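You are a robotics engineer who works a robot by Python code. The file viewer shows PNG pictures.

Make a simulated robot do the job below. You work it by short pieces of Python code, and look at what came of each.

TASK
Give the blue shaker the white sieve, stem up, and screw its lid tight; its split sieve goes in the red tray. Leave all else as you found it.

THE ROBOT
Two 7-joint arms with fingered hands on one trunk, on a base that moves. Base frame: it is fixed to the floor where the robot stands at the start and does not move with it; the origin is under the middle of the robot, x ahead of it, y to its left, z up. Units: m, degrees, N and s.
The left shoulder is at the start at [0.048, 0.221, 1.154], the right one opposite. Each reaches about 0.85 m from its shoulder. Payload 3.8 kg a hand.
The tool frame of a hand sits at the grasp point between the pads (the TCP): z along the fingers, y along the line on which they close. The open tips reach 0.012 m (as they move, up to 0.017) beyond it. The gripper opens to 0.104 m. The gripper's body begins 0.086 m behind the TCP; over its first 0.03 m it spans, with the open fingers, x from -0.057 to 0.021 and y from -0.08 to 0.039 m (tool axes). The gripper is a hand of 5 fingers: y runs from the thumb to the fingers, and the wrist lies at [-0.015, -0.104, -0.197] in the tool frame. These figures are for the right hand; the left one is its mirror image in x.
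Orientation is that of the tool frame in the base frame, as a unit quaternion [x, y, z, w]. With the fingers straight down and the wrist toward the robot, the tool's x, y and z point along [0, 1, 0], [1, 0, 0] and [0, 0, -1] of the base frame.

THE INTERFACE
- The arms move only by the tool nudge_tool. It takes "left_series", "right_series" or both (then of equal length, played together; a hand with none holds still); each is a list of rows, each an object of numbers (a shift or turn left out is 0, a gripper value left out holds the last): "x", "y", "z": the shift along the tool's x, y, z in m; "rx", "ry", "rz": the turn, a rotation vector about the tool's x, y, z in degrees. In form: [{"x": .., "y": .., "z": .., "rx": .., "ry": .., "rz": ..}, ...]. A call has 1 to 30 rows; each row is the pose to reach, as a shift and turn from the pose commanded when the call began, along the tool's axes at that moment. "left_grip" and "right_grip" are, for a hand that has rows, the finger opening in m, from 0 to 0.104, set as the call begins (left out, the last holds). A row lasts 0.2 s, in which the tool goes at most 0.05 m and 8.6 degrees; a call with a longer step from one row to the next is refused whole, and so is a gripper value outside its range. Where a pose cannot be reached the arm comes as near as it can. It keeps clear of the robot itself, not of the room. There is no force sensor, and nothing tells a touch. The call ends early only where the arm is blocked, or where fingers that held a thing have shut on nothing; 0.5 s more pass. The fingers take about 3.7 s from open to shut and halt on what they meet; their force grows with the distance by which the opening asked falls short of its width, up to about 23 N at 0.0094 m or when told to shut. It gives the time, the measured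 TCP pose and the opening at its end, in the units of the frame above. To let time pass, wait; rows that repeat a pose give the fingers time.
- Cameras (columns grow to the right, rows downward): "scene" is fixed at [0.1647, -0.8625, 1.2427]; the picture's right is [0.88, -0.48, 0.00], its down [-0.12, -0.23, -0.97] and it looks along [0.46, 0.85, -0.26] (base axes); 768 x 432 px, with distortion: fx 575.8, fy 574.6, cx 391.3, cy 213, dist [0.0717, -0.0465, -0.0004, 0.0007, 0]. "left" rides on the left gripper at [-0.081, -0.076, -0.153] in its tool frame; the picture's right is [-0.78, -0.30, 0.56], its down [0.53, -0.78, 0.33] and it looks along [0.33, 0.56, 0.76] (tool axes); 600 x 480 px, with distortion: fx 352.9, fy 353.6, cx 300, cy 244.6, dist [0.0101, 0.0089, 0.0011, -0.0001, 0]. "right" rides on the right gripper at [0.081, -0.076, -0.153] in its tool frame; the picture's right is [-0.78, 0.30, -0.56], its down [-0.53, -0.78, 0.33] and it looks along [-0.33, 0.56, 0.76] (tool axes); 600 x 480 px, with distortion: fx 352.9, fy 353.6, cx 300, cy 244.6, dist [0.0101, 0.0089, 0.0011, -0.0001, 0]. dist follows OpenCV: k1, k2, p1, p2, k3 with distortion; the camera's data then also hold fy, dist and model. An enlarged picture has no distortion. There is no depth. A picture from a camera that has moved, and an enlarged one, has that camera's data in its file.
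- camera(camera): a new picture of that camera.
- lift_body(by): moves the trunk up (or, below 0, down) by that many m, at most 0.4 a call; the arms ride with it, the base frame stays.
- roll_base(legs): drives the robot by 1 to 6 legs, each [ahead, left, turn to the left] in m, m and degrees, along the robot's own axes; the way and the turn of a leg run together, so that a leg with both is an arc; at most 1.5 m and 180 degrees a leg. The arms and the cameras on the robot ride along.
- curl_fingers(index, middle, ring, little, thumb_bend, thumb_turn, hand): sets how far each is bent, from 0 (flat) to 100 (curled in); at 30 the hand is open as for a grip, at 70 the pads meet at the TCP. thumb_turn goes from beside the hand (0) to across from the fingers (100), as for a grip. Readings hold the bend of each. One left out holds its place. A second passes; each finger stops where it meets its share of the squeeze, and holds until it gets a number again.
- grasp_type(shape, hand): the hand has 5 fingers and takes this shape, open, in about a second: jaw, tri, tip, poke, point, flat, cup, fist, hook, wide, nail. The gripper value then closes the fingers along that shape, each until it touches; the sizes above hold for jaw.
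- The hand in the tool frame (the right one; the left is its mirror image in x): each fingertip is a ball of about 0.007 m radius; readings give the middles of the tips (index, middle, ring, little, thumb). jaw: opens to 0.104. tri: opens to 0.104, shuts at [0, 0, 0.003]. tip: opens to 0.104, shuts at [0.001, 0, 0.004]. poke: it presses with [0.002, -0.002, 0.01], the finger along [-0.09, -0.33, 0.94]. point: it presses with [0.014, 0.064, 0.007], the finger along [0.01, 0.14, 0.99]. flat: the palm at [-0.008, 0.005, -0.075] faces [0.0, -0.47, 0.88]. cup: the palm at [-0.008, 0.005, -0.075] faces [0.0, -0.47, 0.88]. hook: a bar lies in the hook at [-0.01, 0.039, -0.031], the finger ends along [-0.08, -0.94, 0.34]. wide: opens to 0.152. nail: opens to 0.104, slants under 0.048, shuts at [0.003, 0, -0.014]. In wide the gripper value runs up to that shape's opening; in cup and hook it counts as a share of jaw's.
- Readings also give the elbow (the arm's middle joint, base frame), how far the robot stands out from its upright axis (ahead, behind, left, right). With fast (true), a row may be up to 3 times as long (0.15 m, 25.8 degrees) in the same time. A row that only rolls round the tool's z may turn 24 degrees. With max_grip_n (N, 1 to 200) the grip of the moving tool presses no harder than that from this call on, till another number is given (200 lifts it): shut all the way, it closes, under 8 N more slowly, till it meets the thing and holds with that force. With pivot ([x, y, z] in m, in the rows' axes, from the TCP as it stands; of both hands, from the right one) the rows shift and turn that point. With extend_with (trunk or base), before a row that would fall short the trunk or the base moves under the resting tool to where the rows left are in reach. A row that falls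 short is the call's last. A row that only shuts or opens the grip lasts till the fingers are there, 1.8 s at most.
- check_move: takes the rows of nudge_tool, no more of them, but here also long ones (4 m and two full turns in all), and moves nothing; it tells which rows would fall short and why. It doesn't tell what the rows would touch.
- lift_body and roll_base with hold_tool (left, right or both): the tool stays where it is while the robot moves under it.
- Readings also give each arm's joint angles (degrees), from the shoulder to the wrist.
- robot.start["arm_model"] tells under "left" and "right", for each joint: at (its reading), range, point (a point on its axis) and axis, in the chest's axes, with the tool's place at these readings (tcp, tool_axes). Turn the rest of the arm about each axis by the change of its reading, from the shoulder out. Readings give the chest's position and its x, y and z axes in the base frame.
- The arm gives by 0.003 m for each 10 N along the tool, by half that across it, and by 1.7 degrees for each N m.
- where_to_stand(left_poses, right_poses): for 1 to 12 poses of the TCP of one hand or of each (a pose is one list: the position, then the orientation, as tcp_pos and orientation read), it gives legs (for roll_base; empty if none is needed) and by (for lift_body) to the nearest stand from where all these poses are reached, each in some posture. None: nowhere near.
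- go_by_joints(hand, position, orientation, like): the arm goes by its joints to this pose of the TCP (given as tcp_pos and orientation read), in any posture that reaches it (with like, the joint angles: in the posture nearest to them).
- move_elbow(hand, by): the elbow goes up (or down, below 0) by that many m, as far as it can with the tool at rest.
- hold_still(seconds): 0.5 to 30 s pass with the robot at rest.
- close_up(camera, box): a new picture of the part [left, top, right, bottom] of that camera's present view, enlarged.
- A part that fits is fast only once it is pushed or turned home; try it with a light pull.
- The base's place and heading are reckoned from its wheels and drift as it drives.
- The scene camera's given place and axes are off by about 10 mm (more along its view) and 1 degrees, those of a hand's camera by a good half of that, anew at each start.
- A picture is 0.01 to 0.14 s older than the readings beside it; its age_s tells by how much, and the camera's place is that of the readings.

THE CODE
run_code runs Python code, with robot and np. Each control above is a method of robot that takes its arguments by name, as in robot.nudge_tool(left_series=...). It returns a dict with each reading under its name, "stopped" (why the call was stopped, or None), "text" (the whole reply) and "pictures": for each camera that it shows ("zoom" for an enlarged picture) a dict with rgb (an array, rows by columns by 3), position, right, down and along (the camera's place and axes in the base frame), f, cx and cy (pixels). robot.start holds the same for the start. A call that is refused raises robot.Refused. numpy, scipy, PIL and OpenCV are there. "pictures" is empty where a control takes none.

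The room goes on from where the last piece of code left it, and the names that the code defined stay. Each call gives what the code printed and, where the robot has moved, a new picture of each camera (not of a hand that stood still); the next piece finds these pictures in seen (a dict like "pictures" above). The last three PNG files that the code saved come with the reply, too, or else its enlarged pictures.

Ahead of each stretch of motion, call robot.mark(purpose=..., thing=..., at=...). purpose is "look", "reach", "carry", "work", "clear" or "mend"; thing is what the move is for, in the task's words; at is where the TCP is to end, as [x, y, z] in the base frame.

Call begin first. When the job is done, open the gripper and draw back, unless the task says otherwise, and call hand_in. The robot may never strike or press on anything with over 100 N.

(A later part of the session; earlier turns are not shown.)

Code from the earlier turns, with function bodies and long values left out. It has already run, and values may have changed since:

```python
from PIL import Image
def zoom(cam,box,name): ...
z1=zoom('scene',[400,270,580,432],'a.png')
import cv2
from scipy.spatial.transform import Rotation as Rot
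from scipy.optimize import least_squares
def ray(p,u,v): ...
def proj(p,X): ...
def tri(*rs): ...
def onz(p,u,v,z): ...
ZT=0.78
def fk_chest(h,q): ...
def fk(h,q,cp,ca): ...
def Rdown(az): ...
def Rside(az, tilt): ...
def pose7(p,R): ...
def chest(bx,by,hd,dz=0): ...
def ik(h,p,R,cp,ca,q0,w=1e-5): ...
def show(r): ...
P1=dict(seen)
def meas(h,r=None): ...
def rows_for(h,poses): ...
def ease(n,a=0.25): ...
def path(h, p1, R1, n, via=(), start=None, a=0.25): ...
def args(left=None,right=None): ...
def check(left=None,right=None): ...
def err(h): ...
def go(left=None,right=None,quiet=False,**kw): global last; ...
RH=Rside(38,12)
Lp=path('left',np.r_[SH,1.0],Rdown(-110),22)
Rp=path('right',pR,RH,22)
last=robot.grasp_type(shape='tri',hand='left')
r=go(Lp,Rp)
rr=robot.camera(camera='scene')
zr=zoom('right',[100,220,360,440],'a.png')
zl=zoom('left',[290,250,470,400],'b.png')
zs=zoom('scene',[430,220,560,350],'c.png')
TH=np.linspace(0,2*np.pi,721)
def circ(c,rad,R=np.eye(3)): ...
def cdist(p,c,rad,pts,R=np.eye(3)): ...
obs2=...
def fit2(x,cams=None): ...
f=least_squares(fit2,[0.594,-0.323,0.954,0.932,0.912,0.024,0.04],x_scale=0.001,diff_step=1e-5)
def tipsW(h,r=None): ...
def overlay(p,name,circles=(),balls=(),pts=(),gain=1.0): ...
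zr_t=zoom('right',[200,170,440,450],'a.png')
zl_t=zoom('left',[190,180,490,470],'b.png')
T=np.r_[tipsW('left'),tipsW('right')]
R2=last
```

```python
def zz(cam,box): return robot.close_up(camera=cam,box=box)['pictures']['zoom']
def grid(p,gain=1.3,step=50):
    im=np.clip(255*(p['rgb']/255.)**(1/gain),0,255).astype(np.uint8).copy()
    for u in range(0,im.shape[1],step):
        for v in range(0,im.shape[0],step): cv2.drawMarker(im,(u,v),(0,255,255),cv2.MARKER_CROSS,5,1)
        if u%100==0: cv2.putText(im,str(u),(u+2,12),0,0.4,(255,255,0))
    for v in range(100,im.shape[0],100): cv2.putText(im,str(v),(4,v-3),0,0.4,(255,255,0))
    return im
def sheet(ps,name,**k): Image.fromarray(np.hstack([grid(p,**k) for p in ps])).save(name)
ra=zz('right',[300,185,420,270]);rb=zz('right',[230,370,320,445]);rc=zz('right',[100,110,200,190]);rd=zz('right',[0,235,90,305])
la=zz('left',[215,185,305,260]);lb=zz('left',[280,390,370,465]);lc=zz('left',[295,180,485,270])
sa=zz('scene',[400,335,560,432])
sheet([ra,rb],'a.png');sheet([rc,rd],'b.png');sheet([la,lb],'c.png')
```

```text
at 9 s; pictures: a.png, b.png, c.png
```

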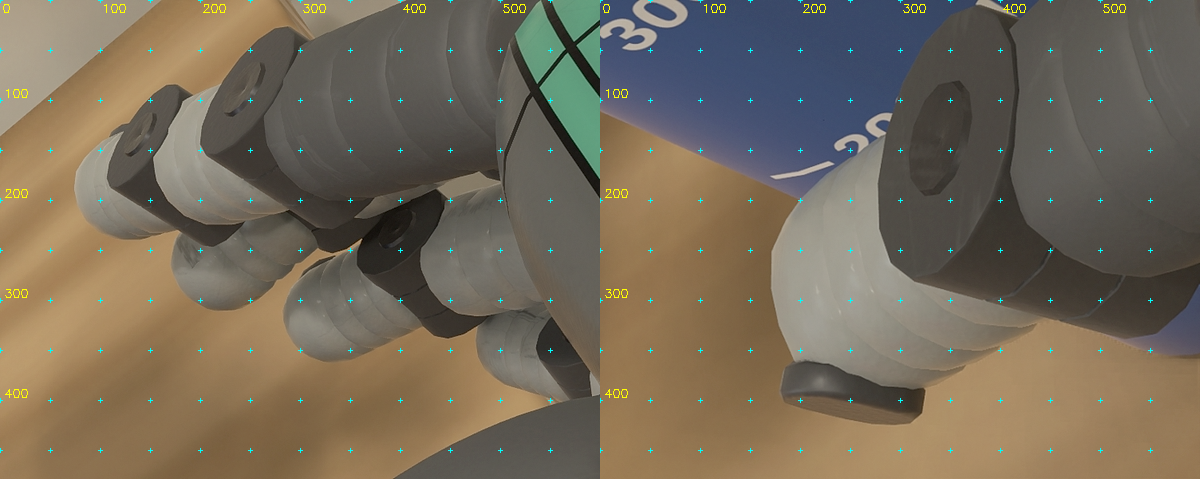

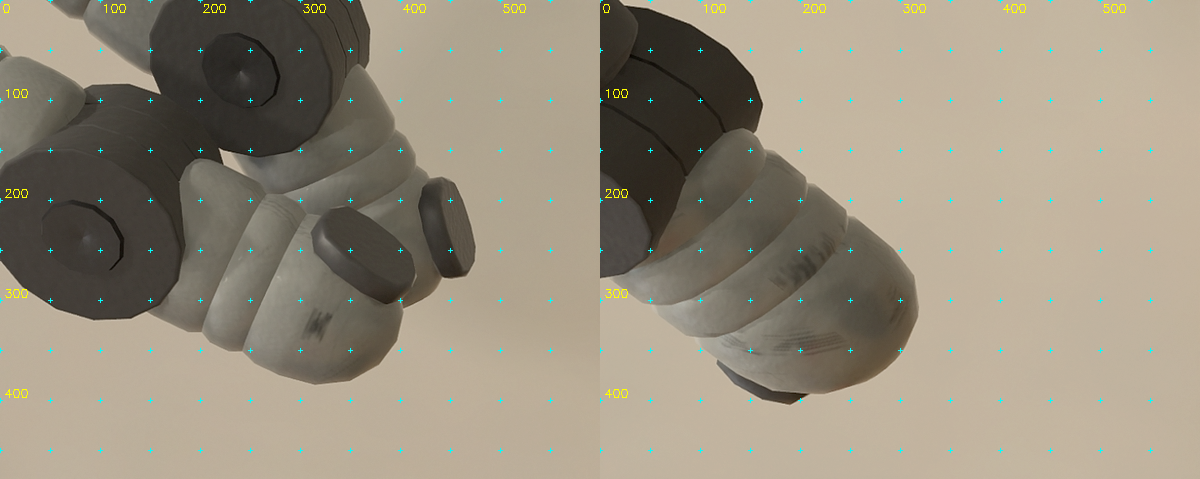

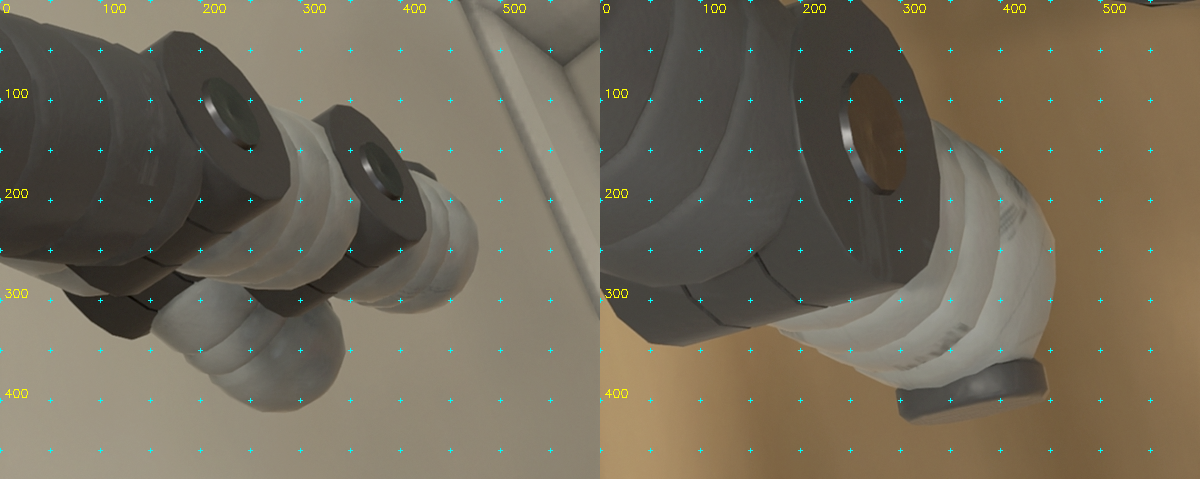

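```python
sheet([lc],'a.png');sheet([sa],'b.png')
```

```text
at 9 s; pictures: a.png, b.png
```

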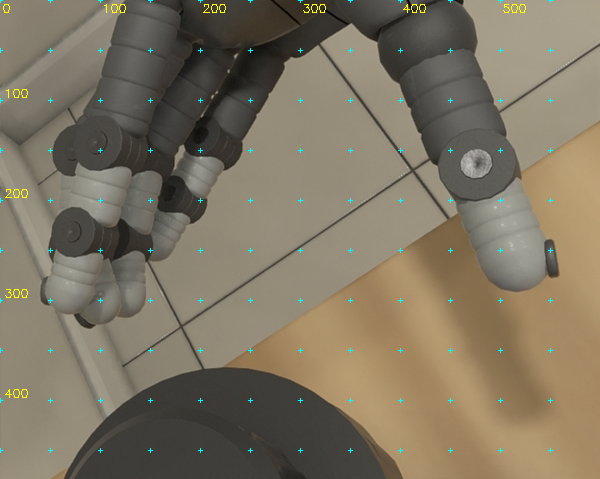

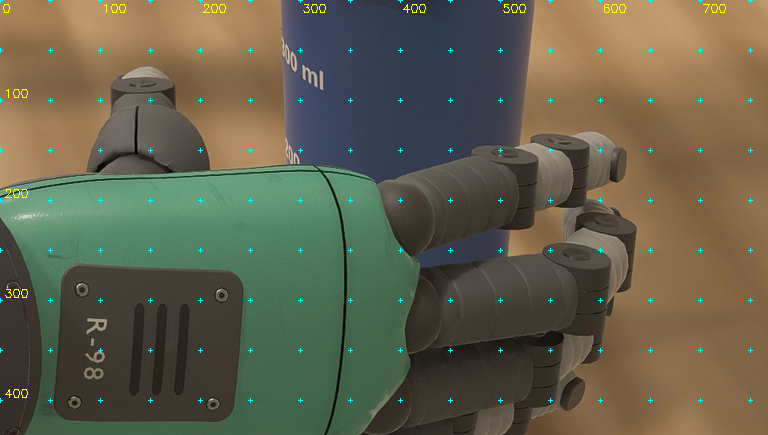

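```python
def corr(p,c):
    A=np.c_[p['right'],p['down'],p['along']];q=dict(p)
    B=A@Rot.from_rotvec(np.radians(c[3:6])).as_matrix()
    q['position']=np.array(p['position'])+A@(np.array(c[:3])/1000);q['right'],q['down'],q['along']=B.T
    return q
TL=tipsW('left',R2);TR=tipsW('right',R2)
tipobs=[('right',ra,TR[0],(125,189),1),('right',ra,TR[1],(219,263),.7),('right',ra,TR[2],(330,316),.7),('right',rb,TR[4],(255,295),1),
('right',rc,TL[0],(322,305),.8),('right',rc,TL[1],(385,235),1),('right',rd,TL[4],(222,305),1),
('left',la,TL[0],(415,250),.8),('left',la,TL[1],(283,351),.7),('left',lb,TL[4],(370,290),1),
('left',lc,TR[0],(72,290),1),('left',lc,TR[4],(515,260),1),('left',lc,TR[1],(98,300),1.2),('left',lc,TR[2],(123,295),1.2),
('scene',sa,TR[0],(592,156),1),('scene',sa,TR[4],(146,90),1.2),('scene',zs,TL[4],(340,81),1),('scene',zs,TL[0],(415,192),1),('scene',zs,TL[1],(468,194),1)]
cobs=[(k,'right' if p is zr else 'left',p,pts) for k in obs2 for p,pts in obs2[k]]
cobs+=[('kt','scene',zs,[(292,238),(310,221),(355,214),(400,222),(417,239),(400,254),(355,262),(310,254)]),
('lt','scene',zs,[(246,292),(256,272),(280,258),(430,264),(452,280),(461,299),(445,322),(400,337),(350,339),(300,333),(260,315)]),
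('lb','scene',zs,[(262,356),(300,375),(350,382),(400,378),(442,364)])]
def pres(p,X,uv): return (proj(p,X)[0]-uv)*((X-p['position'])@p['along'])/p['f']*1000
def ba(x):
    C=dict(left=x[0:6],right=x[6:12],scene=x[12:18]);g=x[18:]/1000;o=[]
    for cam,p,X,uv,sg in tipobs:o+=list(pres(corr(p,C[cam]),X,uv)/sg)
    M=dict(kt=(g[2],g[5]),lt=(g[3],g[6]),lb=(g[4],g[6]))
    for k,cam,p,pts in cobs:o+=list(cdist(corr(p,C[cam]),[g[0],g[1],M[k][0]],M[k][1],pts)/0.7)
    o+=list(x[0:6]/[4,4,4,.5,.5,.5])+list(x[6:12]/[4,4,4,.5,.5,.5])+list(x[12:18]/[10,10,15,1,1,1])
    return np.array(o)
def nls(fun,x0,h=1e-2,**k):
    def J(x):
        f0=fun(x);return np.array([(fun(x+h*np.eye(len(x))[i])-f0)/h for i in range(len(x))]).T
    return least_squares(fun,np.array(x0,float),jac=J,max_nfev=30,**k)
B=nls(ba,np.r_[np.zeros(18),f.x*1000])
sd=np.sqrt(np.diag(np.linalg.inv(B.jac.T@B.jac)))
print(B.x[:18].reshape(3,6).round(2),B.x[18:].round(1),sd[18:].round(1));print(B.fun[:38].round(1),np.sqrt((B.fun[38:-18]**2).mean()))
CC=dict(left=B.x[0:6],right=B.x[6:12],scene=B.x[12:18])
g=B.x[18:]/1000
cs=[([g[0],g[1],g[2]],g[5]),([g[0],g[1],g[3]],g[6]),([g[0],g[1],g[4]],g[6]),([g[0],g[1],g[3]],0.026),([g[0],g[1],0.876],0.0345),([g[0],g[1],0.78],0.03)]
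overlay(corr(zr,CC['right']),'a.png',cs,gain=1.5);overlay(corr(zl,CC['left']),'b.png',cs,gain=1.5);overlay(corr(z1,CC['scene']),'c.png',cs,gain=1.5)
```

```text
[[ 2.59 -0.48 -3.18 -0.01  0.17  0.55]
 [-1.45  2.36 -6.34 -0.5  -0.66  0.11]
 [ 0.2  -2.31  2.08 -0.12 -0.67  0.95]] [ 586.8 -317.5  955.8  933.6  915.9   23.1   40.4] [0.4 0.3 0.4 0.4 0.4 0.2 0.2]
[-0.   0.3 -0.3 -0.4  0.1  0.8  1.  -0.7 -1.2 -0.1 -0.1  0.1 -0.7  0.2
 -0.6  0.3  0.3 -1.1 -1.8  0.6 -0.8  0.2  0.1  0.1 -0.1  0.3  0.7  0.2
  0.3  0.1  0.3  1.7 -0.4  0.2 -0.5  0.2 -1.2  0.5] 0.6380469686525844
at 9 s; pictures: a.png, b.png, c.png
```

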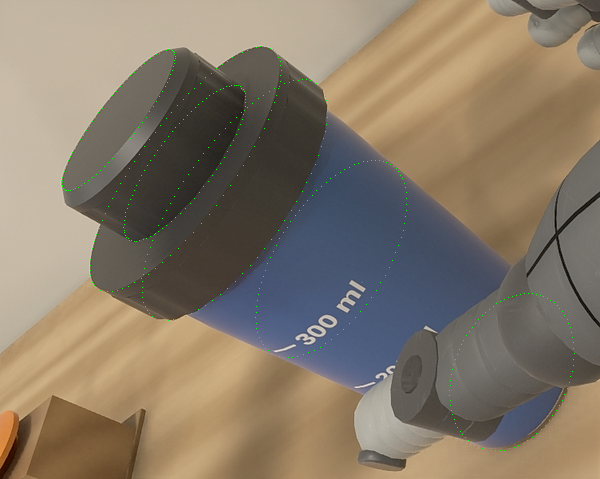

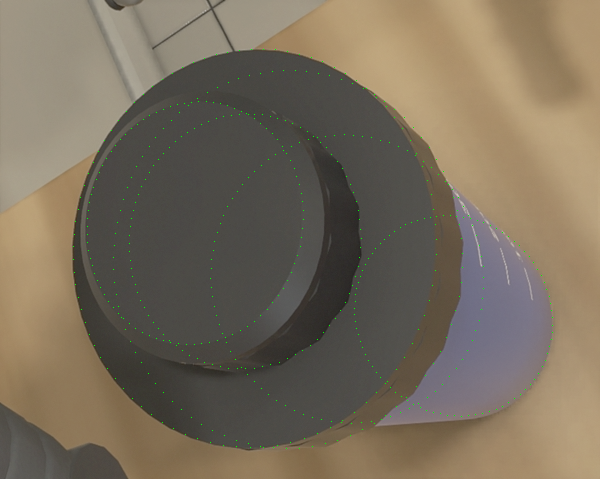

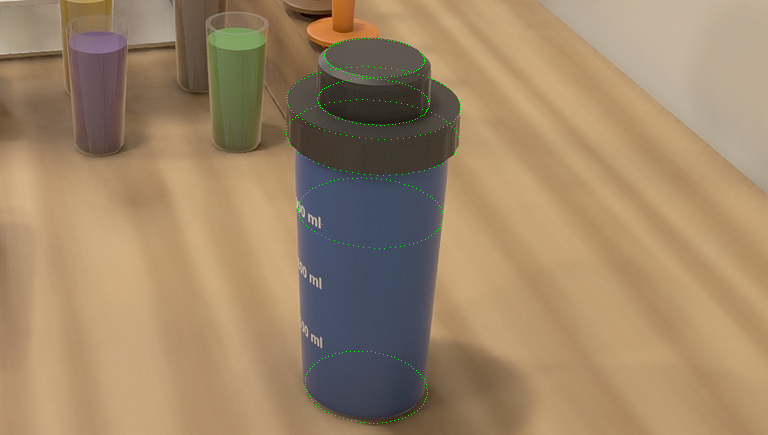

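```python
CMD={h:meas(h) for h in('left','right')}
SH=g[:2].copy()
pH=np.r_[SH,0.878]-0.002*RH[:,2]
Lp=path('left',np.r_[SH,0.954],Rdown(-115),7,via=[np.r_[SH,0.985]])
Rp=path('right',pH,RH,7,via=[pH-0.05*RH[:,2]])
print(robot.check_move(**args(Lp,Rp))['text'][:200])
robot.mark(purpose='reach',thing='blue shaker',at=[float(v) for v in pH])
r=go(Lp,Rp,left_grip=0.072)
r=go(None,[(pH,RH)]*3,right_grip=0.055)
print(r['left_fingertips'],r['right_fingertips'],r['right_bend'])
```

```text
every row is in reach
left fingertips at the last pose, as now bent (base frame): [[0.552, -0.367, 0.952], [0.568, -0.375, 0.951], [0.611, -0.322, 1.01], [0.622, -0.326, 1.016], [0.611, -0.264, 0.952]
left t 10.7 [0.586, -0.3169, 0.9547] w 0.0709 err mm [-0.8  0.6  0.7] deg [-0.31  0.19  0.04] q [73.7, 24.4, -31.6, 52.4, 76.9, -95.5, -66.0]
right t 10.7 [0.5837, -0.3188, 0.8798] w 0.1038 err mm [-1.6 -0.1  1.4] deg [0.   0.02 0.  ] q [36.2, -8.2, -39.3, 66.5, -9.9, -14.3, 104.7]
left t 12.6 [0.5864, -0.318, 0.9545] w 0.0709 err mm [-0.4 -0.5  0.5] deg [-0.34  0.07  0.04] q [73.8, 24.4, -31.6, 52.3, 76.9, -95.5, -66.1]
right t 12.6 [0.5835, -0.319, 0.8794] w 0.0608 err mm [-1.8 -0.3  1. ] deg [-0.09  0.08  0.11] q [36.1, -8.2, -39.2, 66.5, -9.8, -14.4, 104.6]
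[[-0.0091, 0.0432, 0.0048], [0.0092, 0.0436, 0.0038], [0.0247, -0.0072, -0.055], [0.0357, -0.0079, -0.061], [0.0005, -0.0439, 0.0039]] [[0.0062, 0.0387, 0.0047], [-0.0108, 0.0389, 0.0035], [-0.0275, 0.0384, -0.0001], [-0.0414, 0.0365, -0.0123], [0.0, -0.0386, 0.0021]] [45.0, 45.0, 47.0, 49.0, 48.0, 99.0]
at 13 s; pictures: scene, right, left
```

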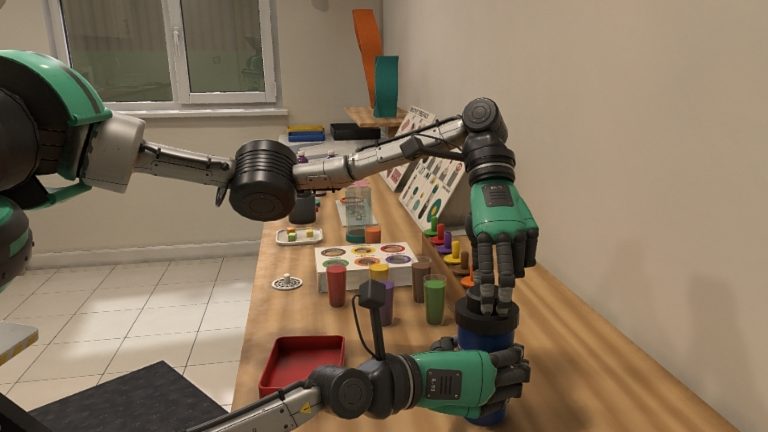

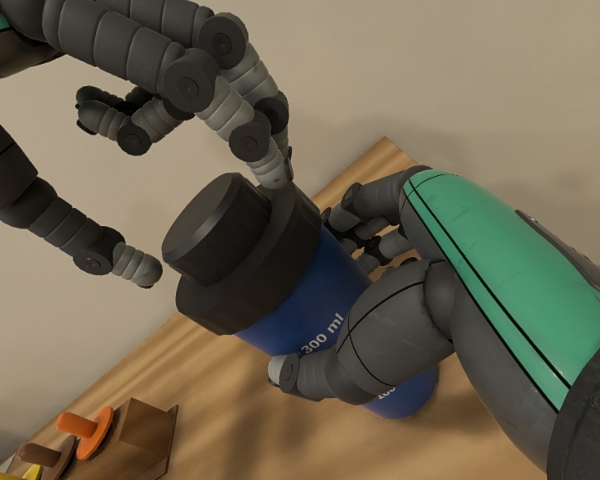

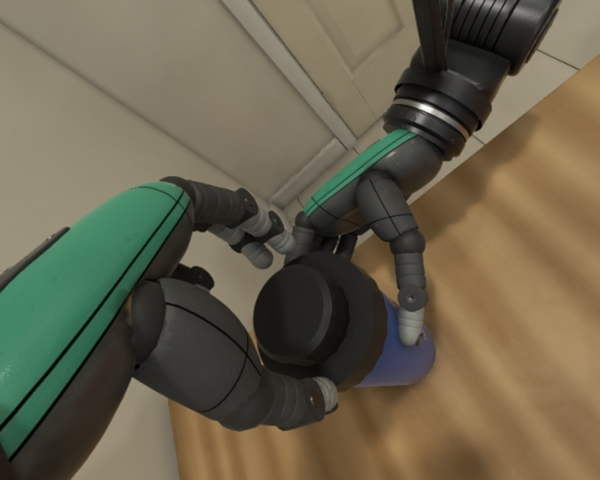

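```python
def Z(cam,box): return corr(zz(cam,box),CC[cam])
def lidc(xy,dz=0): return [([*xy,g[2]+dz],g[5]),([*xy,g[3]+dz],g[6]),([*xy,g[4]+dz],g[6]),([*xy,g[3]+dz],0.026)]
a3=Z('right',[120,150,450,430]);b3=Z('left',[230,220,450,420]);c3=Z('scene',[420,270,560,432])
T=np.r_[tipsW('left'),tipsW('right')]
cs=lidc(SH)+[([*SH,0.781],0.03)]
overlay(a3,'a.png',cs,T,gain=1.5);overlay(b3,'b.png',cs,T,gain=1.5);overlay(c3,'c.png',cs,T,gain=1.5)
```

```text
at 13 s; pictures: a.png, b.png, c.png
```

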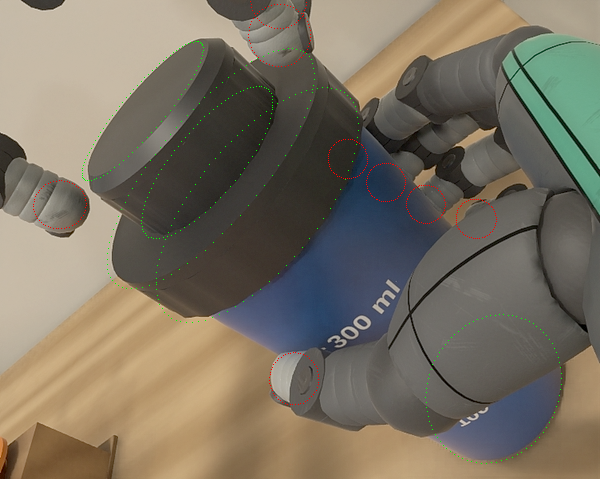

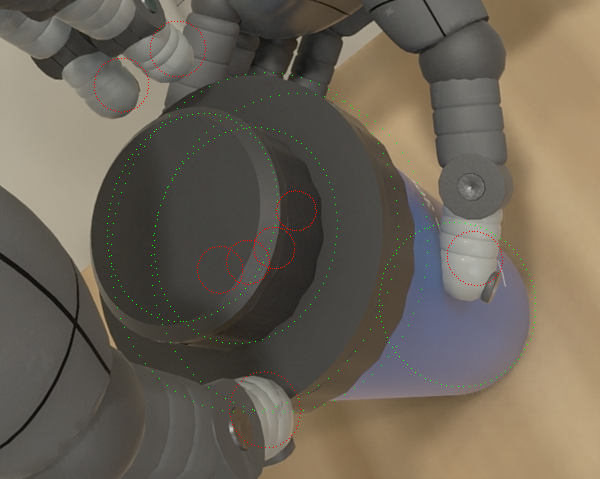

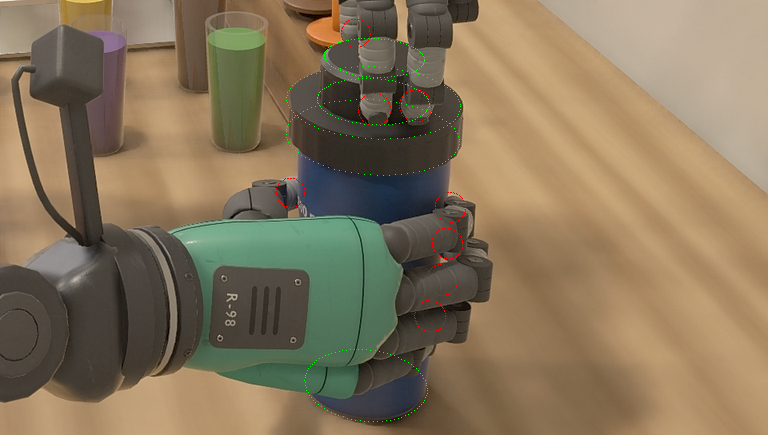

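```python
from scipy.ndimage import map_coordinates,gaussian_filter
def prep(p):
    if '_g' not in p: p['_g']=gaussian_filter(np.log(p['rgb'].astype(float)+12),(1.0,1.0,0))
    return p['_g']
def Rt(x): return Rot.from_rotvec(np.radians([x[3],x[4],0])).as_matrix()
def edgefit(views,feats,x0,prior=(20,20,20,5,5),wins=(4,2.5,1.5,1,0.8),thr=0.015,masks=None,xp=None):
    # x: origin (mm), tilt about x,y (deg); feats: (h,r,'all'|'front'|'back')
    x=np.array(x0,float);xp=np.array(x0 if xp is None else xp,float);an=np.linspace(0,2*np.pi,90,endpoint=False)
    U=np.c_[np.cos(an),np.sin(an),0*an];Tn=np.c_[-np.sin(an),np.cos(an),0*an]
    for w in wins:
        R=Rt(x);o=x[:3]/1000;M=[]
        for vi,p in enumerate(views):
            G=prep(p);H,W=G.shape[:2]
            for h,rad,vis in feats:
                Lc=U*rad+[0,0,h];X=Lc@R.T+o;uv=proj(p,X);t=proj(p,X+1e-4*Tn@R.T)-uv;n=np.c_[t[:,1],-t[:,0]];n/=np.linalg.norm(n,axis=1)[:,None]
                sc=np.linalg.norm(X-p['position'],axis=1).mean()/p['f']*1000
                fc=((p['position']-X)*(U@R.T)).sum(1)
                ok=(uv[:,0]>3)&(uv[:,0]<W-4)&(uv[:,1]>3)&(uv[:,1]<H-4)
                if vis=='front':ok&=fc>0
                if vis=='back':ok&=fc<0
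                if masks and masks[vi] is not None: ok&=masks[vi](uv[:,0],uv[:,1])
                ss=np.arange(-w/sc-.5,w/sc+.51,0.5);S=uv[:,None]+ss[None,:,None]*n[:,None]
                I=np.stack([map_coordinates(G[...,c],[S[...,1],S[...,0]],order=1,mode='nearest') for c in range(3)],-1)
                D=np.linalg.norm(np.gradient(I,0.5,axis=1),axis=2)/1.73;j=D.argmax(1);ok&=(D.max(1)>thr)&(j>0)&(j<len(ss)-1)
                if ok.any():M.append((p,Lc[ok],S[np.arange(len(j)),j][ok],n[ok],sc,vi))
        def fun(x):
            R=Rt(x);o=x[:3]/1000
            e=np.concatenate([((proj(p,Lc@R.T+o)-q)*n).sum(1)*sc for p,Lc,q,n,sc,_ in M]);c=w/3
            return np.r_[np.sign(e)*c*np.sqrt(np.log1p((e/c)**2))/1.5,(x-xp)/prior]
        x=nls(fun,x,h=1e-3).x
    R=Rt(x);o=x[:3]/1000
    st=[(vi,len(q),round(float(np.median(np.abs(((proj(p,Lc@R.T+o)-q)*n).sum(1)*sc))),2)) for p,Lc,q,n,sc,vi in M]
    return x,st
def fcirc(x,feats): return [(x[:3]/1000+Rt(x)@[0,0,h],rad,Rt(x)) for h,rad,_ in feats]
LID=[(g[2]-g[3],g[5],'all'),(0,g[6],'all'),(g[4]-g[3],g[6],'front')]
BOT=[(0.783-g[3],0.0305,'front')]
v2=[corr(zr,CC['right']),corr(zl,CC['left']),corr(z1,CC['scene'])]
x2,st=edgefit(v2,LID+BOT,[*SH*1000,g[3]*1000,0,0]);print(x2,st)
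x3,st=edgefit([a3,b3,c3],LID+BOT,[589,-318.5,g[3]*1000,0.3,0.8]);print(x3,st)
for p,n in((a3,'a'),(b3,'b'),(c3,'c')): overlay(p,n+'.png',fcirc(x3,LID+BOT),gain=1.5)
```

```text
[ 586.9475 -317.4543  933.9068    0.0524    0.1256] [(0, 84, 0.11), (0, 72, 0.15), (0, 40, 0.19), (0, 14, 0.16), (1, 72, 0.1), (1, 88, 0.09), (1, 33, 0.24), (1, 30, 0.5), (2, 83, 0.13), (2, 70, 0.32), (2, 42, 0.16), (2, 26, 0.43)]
[ 587.1143 -318.9648  933.3005    0.0995    0.0479] [(0, 85, 0.17), (0, 70, 0.22), (0, 37, 0.21), (0, 25, 0.12), (1, 8, 0.41), (1, 34, 0.29), (1, 9, 0.51), (1, 9, 0.24), (2, 26, 0.55), (2, 34, 0.38), (2, 19, 0.57), (2, 22, 0.29)]
at 13 s; pictures: a.png, b.png, c.png
```

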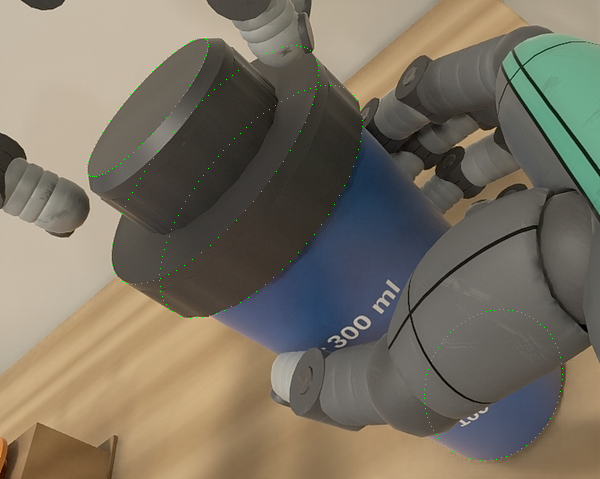

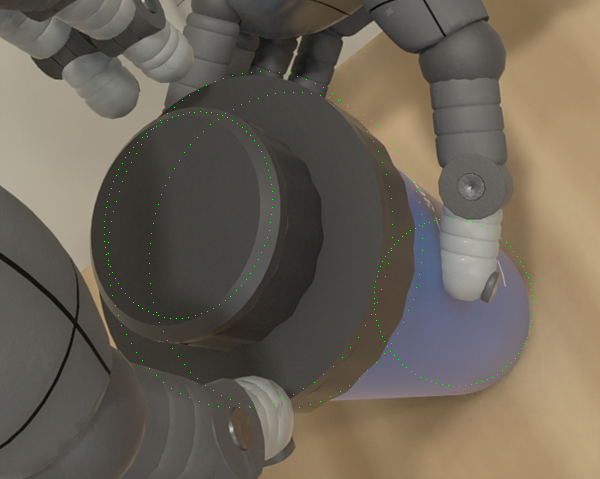

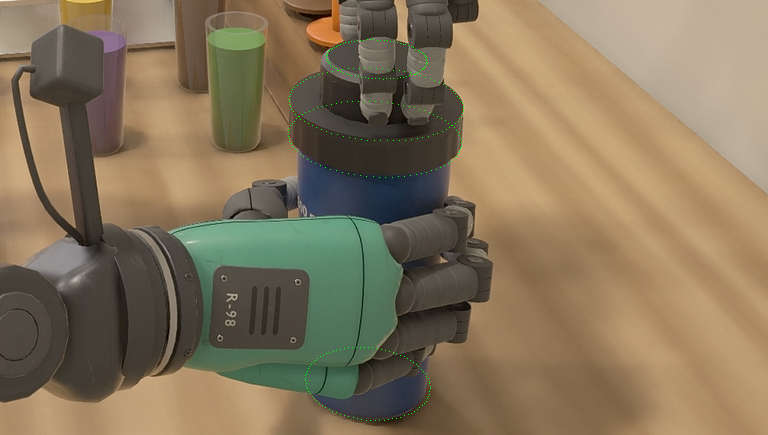

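```python
def uncorr(q,c):
    Bm=np.c_[q['right'],q['down'],q['along']];A=Bm@Rot.from_rotvec(np.radians(c[3:6])).as_matrix().T;p=dict(q)
    p['position']=q['position']-A@(np.array(c[:3])/1000);p['right'],p['down'],p['along']=A.T;return p
def edges(p,feats,x,w=0.7,thr=0.02,N=60):
    an=np.linspace(0,2*np.pi,N,endpoint=False);U=np.c_[np.cos(an),np.sin(an),0*an];Tn=np.c_[-np.sin(an),np.cos(an),0*an]
    R=Rt(x);o=x[:3]/1000;G=prep(p);H,W=G.shape[:2];out=[]
    for fi,(h,rad,vis) in enumerate(feats):
        X=(U*rad+[0,0,h])@R.T+o;uv=proj(p,X);t=proj(p,X+1e-4*Tn@R.T)-uv;n=np.c_[t[:,1],-t[:,0]];n/=np.linalg.norm(n,axis=1)[:,None]
        sc=np.linalg.norm(X-p['position'],axis=1).mean()/p['f']*1000;fc=((p['position']-X)*(U@R.T)).sum(1)
        ok=(uv[:,0]>3)&(uv[:,0]<W-4)&(uv[:,1]>3)&(uv[:,1]<H-4)
        if vis=='front':ok&=fc>0
        if vis=='back':ok&=fc<0
        ss=np.arange(-w/sc-.5,w/sc+.51,0.25);S=uv[:,None]+ss[None,:,None]*n[:,None]
        I=np.stack([map_coordinates(G[...,c],[S[...,1],S[...,0]],order=1,mode='nearest') for c in range(3)],-1)
        D=np.linalg.norm(np.gradient(I,0.25,axis=1),axis=2)/1.73;j=D.argmax(1);ok&=(D.max(1)>thr)&(j>0)&(j<len(ss)-1)
        if ok.any():out.append((fi,U[ok],S[np.arange(len(j)),j][ok],n[ok],sc))
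    return out
F=LID+BOT
xb,st=edgefit([b3],F,[588.5,-320.5,934.5,0.3,0.8],wins=(3,2,1.5,1,0.8,0.8));print(xb,st)
overlay(b3,'b.png',fcirc(xb,F),gain=1.5)
EO=[]
for cam,p,k,x0 in [('right',v2[0],0,x2),('left',v2[1],0,x2),('scene',v2[2],0,x2),('right',a3,1,x3),('left',b3,1,xb),('scene',c3,1,x3)]:
    xx,st=edgefit([p],F,x0,wins=(1.5,1,0.8),prior=(3,3,3,1,1));print(cam,k,xx.round(2))
    EO.append((cam,uncorr(p,CC[cam]),k,edges(p,F,xx)))
zL=meas('left',R2)[1][:,2];zR=meas('right',R2)[1][:,2]
def ba2(x):
    C=dict(left=x[0:6],right=x[6:12],scene=x[12:18]);P=[x[18:23],x[23:28]];d=x[28:34]/1000;to=x[34:36]/1000;nz=x[36:48].reshape(4,3);o=[]
    FF=[(d[0],d[1]),(0,d[2]),(d[3],d[2]),(d[4],d[5])]
    NZ={('right',0):nz[0],('left',0):nz[1],('right',1):nz[2],('left',1):nz[3]}
    def cam_(cam,p,k):
        q=corr(p,C[cam]);q['position']=q['position']+NZ.get((cam,k),np.zeros(3))/1000;return q
    for cam,p,X,uv,sg in tipobs:
        isl=any(np.allclose(X,t) for t in TL);th=np.allclose(X,TL[4]) or np.allclose(X,TR[4])
        o.append(pres(cam_(cam,p,0),X+(zL if isl else zR)*to[int(th)]+NZ[('left' if isl else 'right',0)]/1000,uv)/sg)
    for cam,p,k,E in EO:
        q=cam_(cam,p,k);R=Rt(P[k])
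        for fi,U,pt,n,sc in E:o.append(((proj(q,(U*FF[fi][1]+[0,0,FF[fi][0]])@R.T+P[k][:3]/1000)-pt)*n).sum(1)*sc/0.7)
    o+=[x[0:6]/[4,4,4,.5,.5,.5],x[6:12]/[4,4,4,.5,.5,.5],x[12:18]/[10,10,15,1,1,1],x[21:23]/0.1,x[34:36]/3,x[36:48]/0.4,[(x[20]-x[25])/0.3]]
    return np.concatenate(o)
B2=nls(ba2,np.r_[B.x[:18],x2,x3,22.2,23.1,40.4,-17.7,-150.6,30.5,0,0,np.zeros(12)],h=1e-3)
print(B2.x[:18].reshape(3,6).round(2),B2.x[18:28].reshape(2,5).round(2),B2.x[28:36].round(2),B2.x[36:].round(2),np.sqrt((B2.fun**2).mean()),B2.fun[:38].round(1),sep='\n')
```

```text
[ 589.1743 -318.354   936.7392    0.5272   -0.2339] [(0, 82, 0.01), (0, 62, 0.07), (0, 34, 0.27), (0, 33, 0.02)]
right 0 [ 587.02 -317.45  933.77   -0.29    0.07]
left 0 [ 587.01 -317.49  933.97    0.19   -0.14]
scene 0 [ 586.84 -317.34  933.97    0.07    0.38]
right 1 [ 587.55 -318.98  933.09    0.19    0.16]
left 1 [ 589.18 -318.35  936.74    0.52   -0.23]
scene 1 [ 587.35 -319.03  934.36    0.32    0.42]
[[ 3.84  1.65 -0.27  0.31  0.13  0.51]
 [-1.98  2.49 -4.46 -0.56 -0.7   0.19]
 [-2.13 -1.36  6.36 -0.19 -0.45  0.61]]
[[ 587.63 -317.32  933.33   -0.02   -0.01]
 [ 588.61 -318.5   933.45    0.34   -0.  ]]
[  22.04   22.96   40.1   -17.96 -151.22   29.88    1.44    1.94]
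[-0.31 -0.22 -0.23  0.74  0.16  0.48  0.18 -0.03  0.62 -0.62  0.09 -0.88]
0.3529924211393076
[-0.1  0.3 -0.4 -0.3  0.2  0.9  0.6 -0.2 -1.  -0.   0.   0.1 -0.   0.7
 -1.1 -0.4 -0.4 -1.7 -1.7  1.  -0.9  0.5  0.9  0.5 -0.2  0.6  0.7  0.6
  0.   0.2 -0.3  1.1 -0.3  0.4 -0.   0.3 -0.7  0.7]
at 13 s; pictures: b.png
```

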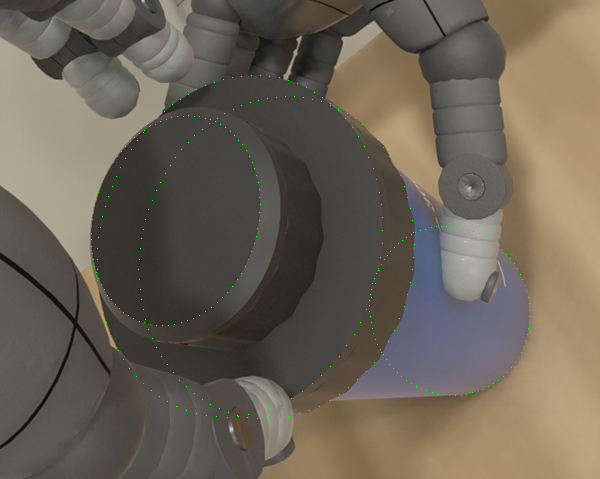

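```python
CC=dict(left=B2.x[0:6],right=B2.x[6:12],scene=B2.x[12:18])
LID=[(0.022,0.023,'all'),(0,0.0401,'all'),(-0.018,0.0401,'front')];BOT=[(-0.1512,0.0299,'front')];F=LID+BOT
SH=np.array([0.5882,-0.3185]);zK=0.9525
robot.mark(purpose='reach',thing='lid of the blue shaker',at=[*map(float,SH),zK])
r=go([(np.r_[SH,zK],Rdown(-115))]*3,[CMD['right']]*3,left_grip=0.0,right_grip=0.0)
print(r['left_fingertips'],r['right_fingertips'])
def snap():
    return [Z('right',[120,130,450,430]),Z('left',[220,210,460,420]),Z('scene',[420,265,560,432])]
V4=snap()
for p,n in zip(V4,'abc'):
    xx,st=edgefit([p],F,[*SH*1000,933.4,0.3,0],wins=(3,2,1.5,1,0.8),prior=(5,5,5,2,2));print(xx.round(2),st)
    overlay(p,n+'.png',fcirc(xx,F),gain=1.6)
```

```text
left t 13.7 [0.5868, -0.3175, 0.9531] w 0.0477 err mm [-1.4  1.   0.6] deg [-0.34  0.07 -0.07] q [73.9, 24.2, -31.7, 51.6, 76.8, -95.3, -66.5]
right t 13.7 [0.5837, -0.3187, 0.8796] w 0.0596 err mm [-1.6  0.   1.2] deg [-0.09  0.08  0.11] q [36.1, -8.2, -39.2, 66.5, -9.9, -14.3, 104.6]
[[-0.009, 0.0298, 0.0042], [0.0082, 0.0297, 0.0037], [0.0247, -0.0072, -0.055], [0.0357, -0.0079, -0.061], [-0.0002, -0.0331, 0.0025]] [[0.0062, 0.0387, 0.0047], [-0.0108, 0.0389, 0.0035], [-0.027, 0.0373, 0.0004], [-0.0414, 0.0365, -0.0123], [0.0, -0.0386, 0.0021]]
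[ 588.76 -317.57  932.73   -0.08    0.23] [(0, 74, 0.08), (0, 74, 0.03), (0, 36, 0.16), (0, 27, 0.08)]
[ 589.37 -318.14  933.12   -0.07    0.31] [(0, 86, 0.01), (0, 58, 0.05), (0, 35, 0.15), (0, 32, 0.06)]
[ 588.67 -317.72  933.39    0.01    0.32] [(0, 56, 0.17), (0, 72, 0.06), (0, 42, 0.07), (0, 27, 0.4)]
at 14 s; pictures: scene, left, a.png, b.png, c.png
```

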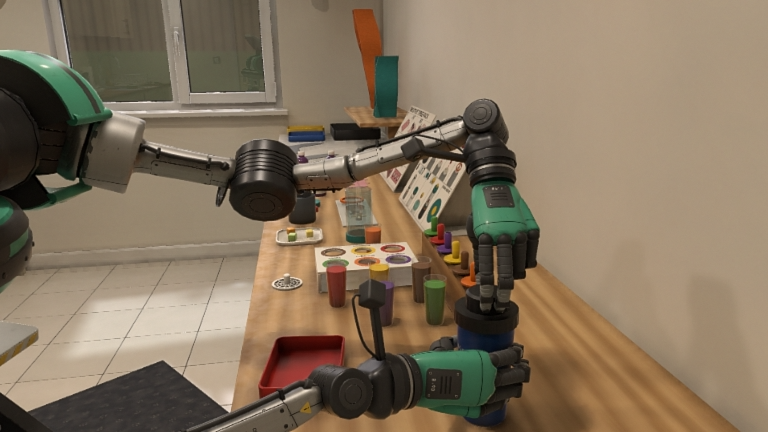

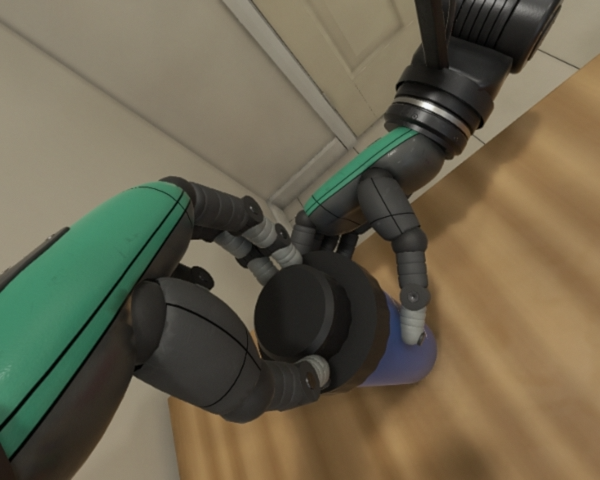

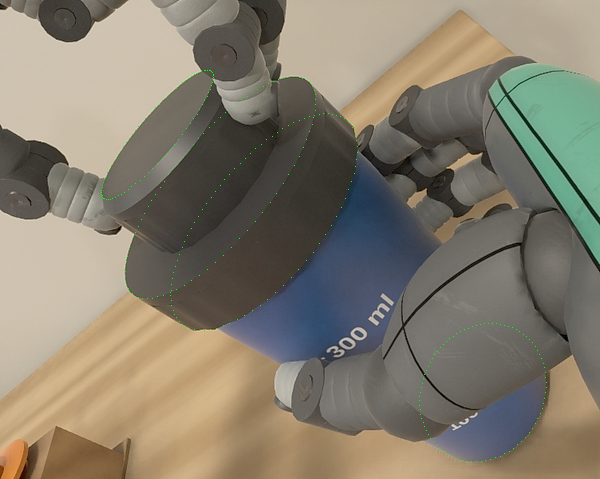

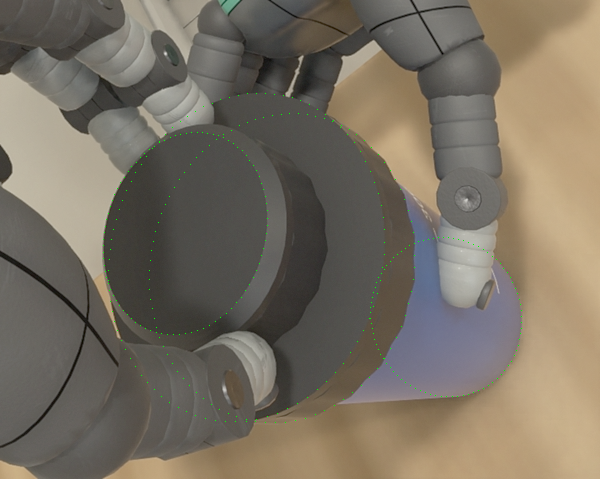

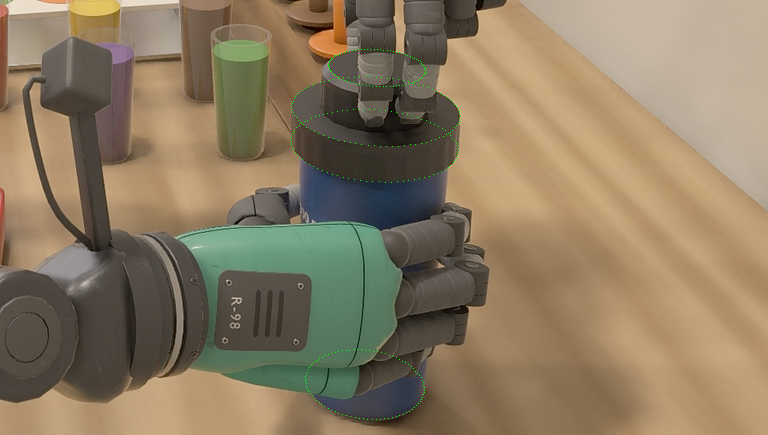

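```python
CMD['left']=(CMD['left'][0]+np.array([-0.001,0.0004,0.0006]),Rot.from_rotvec(np.radians([-0.25,0.07,0])).as_matrix()@CMD['left'][1])
AX=np.array([0.5888,-0.3178,0])
def turn(deg,dz,n,a=0.15):
    p0,R0=CMD['left'];out=[]
    for u in ease(n,a):
        Rz=Rot.from_euler('z',deg*u,degrees=True).as_matrix()
        out.append((AX+Rz@(p0-AX)+[0,0,dz*u],Rz@R0))
    return out
def azof(R): return np.degrees(np.arctan2(R[1,1],R[0,1]))
def lidlook(z0,feats=None,tilt=(0,0)):
    V=snap();out=[]
    for p,n in zip(V,'abc'):
        xx,st=edgefit([p],feats or LID,[*AX[:2]*1000,z0,*tilt],wins=(3,2,1.5,1,0.8),prior=(5,5,5,2,2));print(xx.round(2),st);out.append(xx)
        overlay(p,n+'.png',fcirc(xx,feats or LID),gain=1.6)
    return V,out
robot.mark(purpose='work',thing='lid of the blue shaker',at=[0.589,-0.318,0.954])
r=go(turn(50,0.0004,9))
print(r['left_fingertips'],r['right_fingertips'])
V5,o5=lidlook(933.8)
```

```text
left t 16.0 [0.5888, -0.3195, 0.9533] w 0.0382 err mm [ 0.8 -0.3 -0.2] deg [ 0.18 -0.21 -0.4 ] q [59.2, 32.6, -29.8, 84.2, 54.3, -80.3, -7.1]
right t 16.0 [0.5835, -0.3197, 0.8791] w 0.0591 err mm [-1.8 -1.   0.7] deg [0.   0.02 0.  ] q [36.2, -8.1, -39.3, 66.6, -9.7, -14.4, 104.6]
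[[-0.0088, 0.0271, 0.0043], [0.0105, 0.027, 0.0047], [0.0245, -0.0041, -0.0665], [0.0365, -0.0055, -0.071], [-0.003, -0.0309, 0.003]] [[0.0062, 0.0387, 0.0047], [-0.0108, 0.0389, 0.0035], [-0.0277, 0.038, -0.0004], [-0.0414, 0.0365, -0.0123], [0.0, -0.0386, 0.0021]]
[ 588.36 -320.01  933.29    1.06   -0.65] [(0, 86, 0.07), (0, 67, 0.03), (0, 36, 0.16)]
[ 587.85 -319.12  934.53    1.04   -0.53] [(0, 73, 0.02), (0, 67, 0.08), (0, 35, 0.17)]
[ 588.37 -319.23  933.87    1.18   -0.57] [(0, 81, 0.06), (0, 68, 0.06), (0, 41, 0.06)]
at 16 s; pictures: scene, left, a.png, b.png, c.png
```

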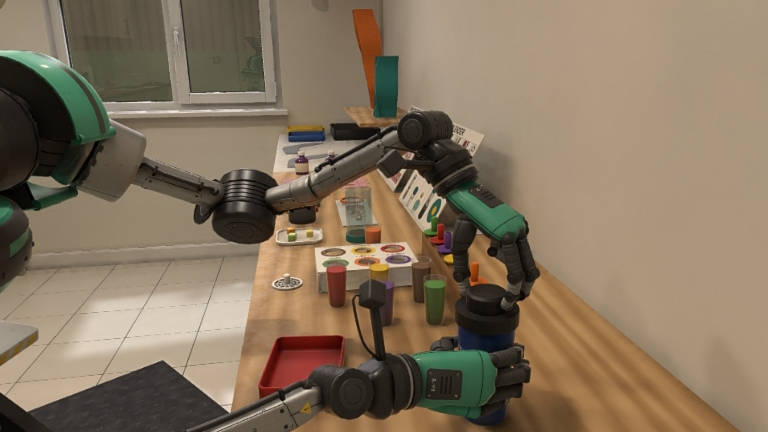

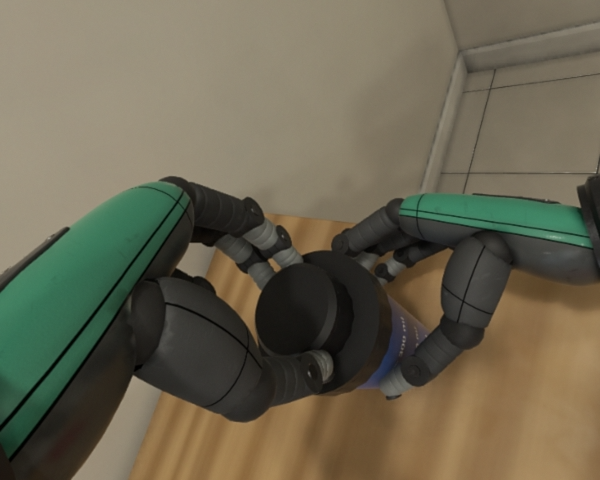

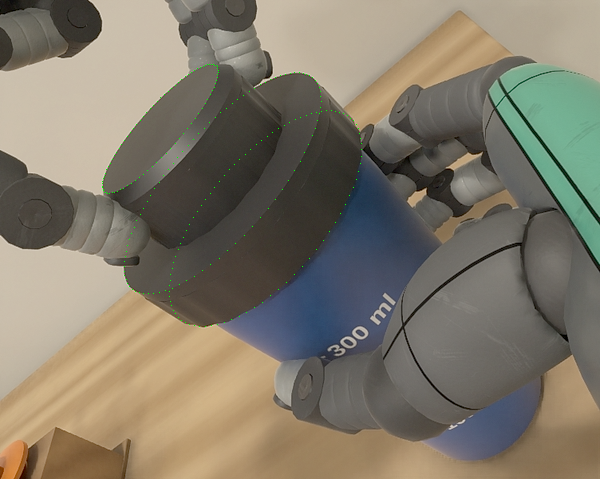

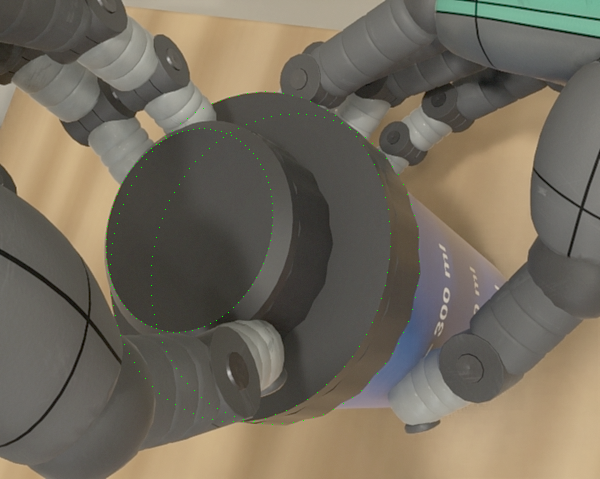

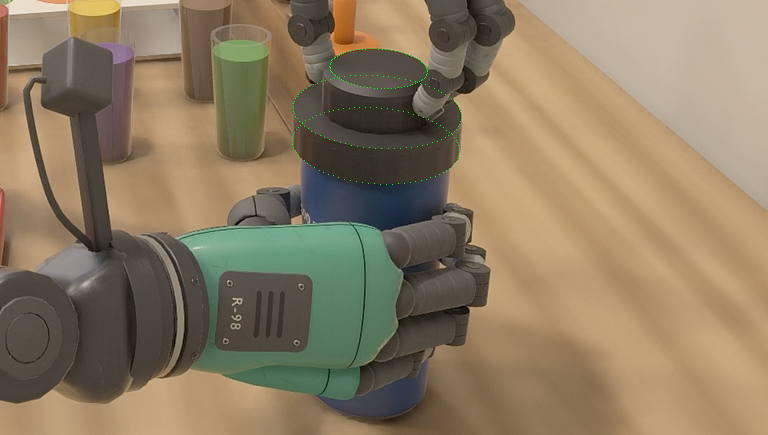

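```python
def unwrap(p,x,rad,h0,h1,az0=0,n=1440,m=80):
    an=np.radians(np.linspace(0,360,n,endpoint=False)+az0);hs=np.linspace(h1,h0,m)
    X=np.stack([rad*np.cos(an)[None]+0*hs[:,None],rad*np.sin(an)[None]+0*hs[:,None],hs[:,None]+0*an[None]],-1).reshape(-1,3)@Rt(x).T+x[:3]/1000
    uv=proj(p,X).reshape(m,n,2).astype(np.float32)
    im=cv2.remap(p['rgb'],uv[...,0],uv[...,1],cv2.INTER_LINEAR)
    return np.clip(im.astype(float)*4,0,255).astype(np.uint8)
o4=[edgefit([p],LID,[*AX[:2]*1000,933.2,0,0],wins=(3,2,1.5,1,0.8),prior=(5,5,5,2,2))[0] for p in V4]
ims=[unwrap(V4[0],o4[0],0.0401,-0.022,0.004),unwrap(V5[0],o5[0],0.0401,-0.022,0.004),unwrap(V4[0],o4[0],0.026,-0.004,0.022),unwrap(V5[0],o5[0],0.026,-0.004,0.022),
unwrap(V4[1],o4[1],0.0401,-0.024,0.004),unwrap(V5[1],o5[1],0.0401,-0.024,0.004,50),unwrap(V4[1],o4[1],0.026,-0.006,0.022),unwrap(V5[1],o5[1],0.026,-0.006,0.022,50)]
Image.fromarray(np.vstack(ims)[:,:1150]).save('a.png')
```

```text
at 16 s; pictures: a.png
```

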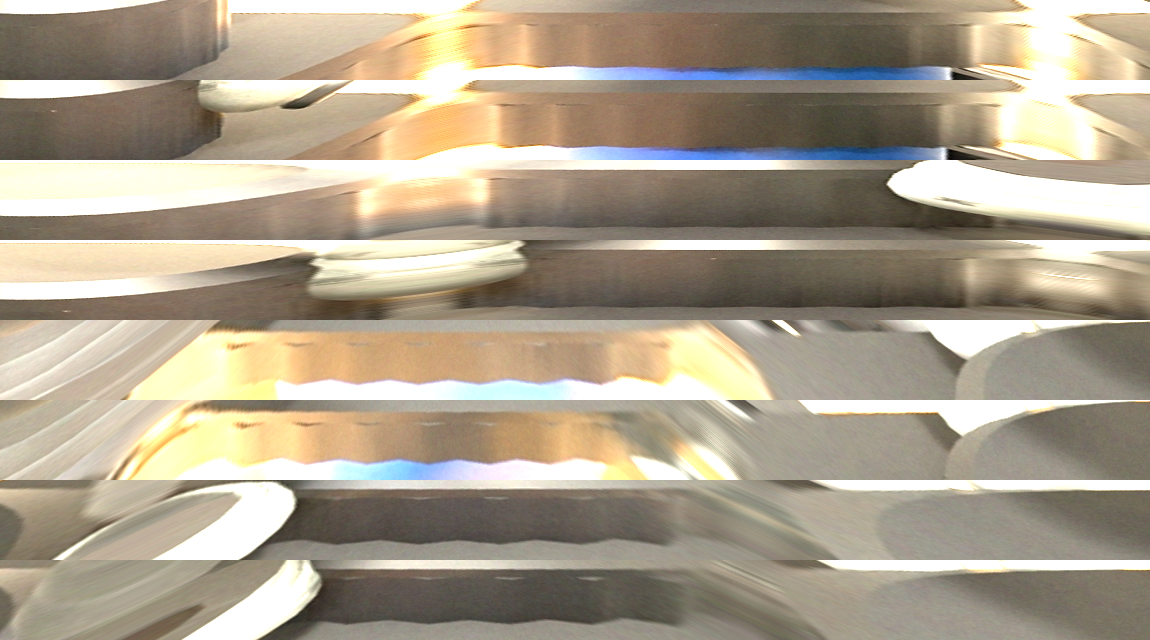

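```python
AX=np.array([0.5886,-0.3183,0])
print(azof(CMD['left'][1]))
tp=turn(130,0.0012,19)
print(robot.check_move(**args(tp))['text'][:150])
r=go(tp)
print(r['left_fingertips'],r['right_fingertips'],r['chest position'])
V6,o6=lidlook(935)
def ribs(V,o,az):
    return [unwrap(V[0],o[0],0.0401,-0.022,0.004),unwrap(V[0],o[0],0.026,-0.004,0.022),unwrap(V[1],o[1],0.0401,-0.024,0.004,az+115),unwrap(V[1],o[1],0.026,-0.006,0.022,az+115)]
def ribangle(p,x):
    # lid angle mod 60 from scalloped lower edges of ring (15 deg) and knob (20 deg)
    d=p['position']-x[:3]/1000;a0=np.degrees(np.arctan2(d[1],d[0]));G=prep(p);res=[]
    for rad,h,per in((0.0401,-0.018,15),(0.026,0.0,20)):
        an=a0+np.arange(-45,45,0.5);hs=h+np.linspace(-0.0035,0.0035,57);A=np.radians(an)
        X=np.stack([rad*np.cos(A)[None]+0*hs[:,None],rad*np.sin(A)[None]+0*hs[:,None],hs[:,None]+0*A[None]],-1).reshape(-1,3)@Rt(x).T+x[:3]/1000
        uv=proj(p,X).reshape(len(hs),len(an),2)
        I=np.stack([map_coordinates(G[...,c],[uv[...,1],uv[...,0]],order=1,mode='nearest') for c in range(3)],-1)
        e=hs[np.linalg.norm(np.gradient(I,axis=0),axis=2).argmax(0)]*1000;e=e-np.polyval(np.polyfit(an-a0,e,2),an-a0)
        c=(e*np.exp(2j*np.pi*an/per)).mean();res.append((np.angle(c)/2/np.pi*per,abs(c)))
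    return res
REF=ribangle(V4[1],o4[1])
def lidangle(p,x):
    q=ribangle(p,x);a=np.arange(0,60,0.1)
    sc=np.cos(2*np.pi*(q[0][0]-REF[0][0]-a)/15)+np.cos(2*np.pi*(q[1][0]-REF[1][0]-a)/20)
    return round(a[sc.argmax()],1),round(sc.max(),2),round(q[0][1],2),round(q[1][1],2)
for V,o in((V4,o4),(V5,o5),(V6,o6)): print([tuple(map(float,lidangle(V[i],o[i]))) for i in(0,1)])
```

```text
-65.00009436459764
every row is in reach
left fingertips at the last pose, as now bent (base frame): [[0.609, -0.298, 0.951], [0.591, -0.291, 0.951], [0.565, -0.312, 1.0
left t 20.4 [0.5896, -0.32, 0.9539] w 0.0387 err mm [-0.1 -1.8 -0.8] deg [-0.01 -0.45 -0.18] q [94.4, 11.4, -83.1, 45.5, 53.1, -115.8, 124.8]
right t 20.4 [0.5847, -0.3184, 0.8783] w 0.0578 err mm [-0.6  0.3 -0.1] deg [0.08 0.31 0.  ] q [36.4, -8.0, -39.5, 66.4, -9.3, -14.6, 104.7]
[[-0.0088, 0.0271, 0.0043], [0.0082, 0.0276, 0.0037], [0.0245, -0.0041, -0.0665], [0.0365, -0.0055, -0.071], [-0.0006, -0.0303, 0.0026]] [[0.0059, 0.04, 0.0046], [-0.0114, 0.04, 0.0043], [-0.0282, 0.0375, 0.0002], [-0.0414, 0.0365, -0.0123], [0.0, -0.038, 0.0029]] [-0.0365, -0.141, 1.1599]
[ 589.19 -319.34  935.61   -0.4    -2.07] [(0, 64, 0.24), (0, 42, 0.44), (0, 11, 0.43)]
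[ 587.69 -317.82  936.22    0.72    1.63] [(0, 79, 0.07), (0, 63, 0.07), (0, 34, 0.2)]
[ 591.69 -319.24  935.88    0.75    1.95] [(0, 75, 0.17), (0, 75, 0.05), (0, 42, 0.16)]
[(2.1, 2.0, 0.09, 0.06), (0.0, 2.0, 0.42, 0.28)]
[(52.0, 1.92, 0.12, 0.08), (52.4, 1.99, 0.44, 0.39)]
[(30.9, 1.99, 0.09, 0.09), (58.2, 1.99, 0.44, 0.39)]
at 20 s; pictures: scene, left, a.png, b.png, c.png
```

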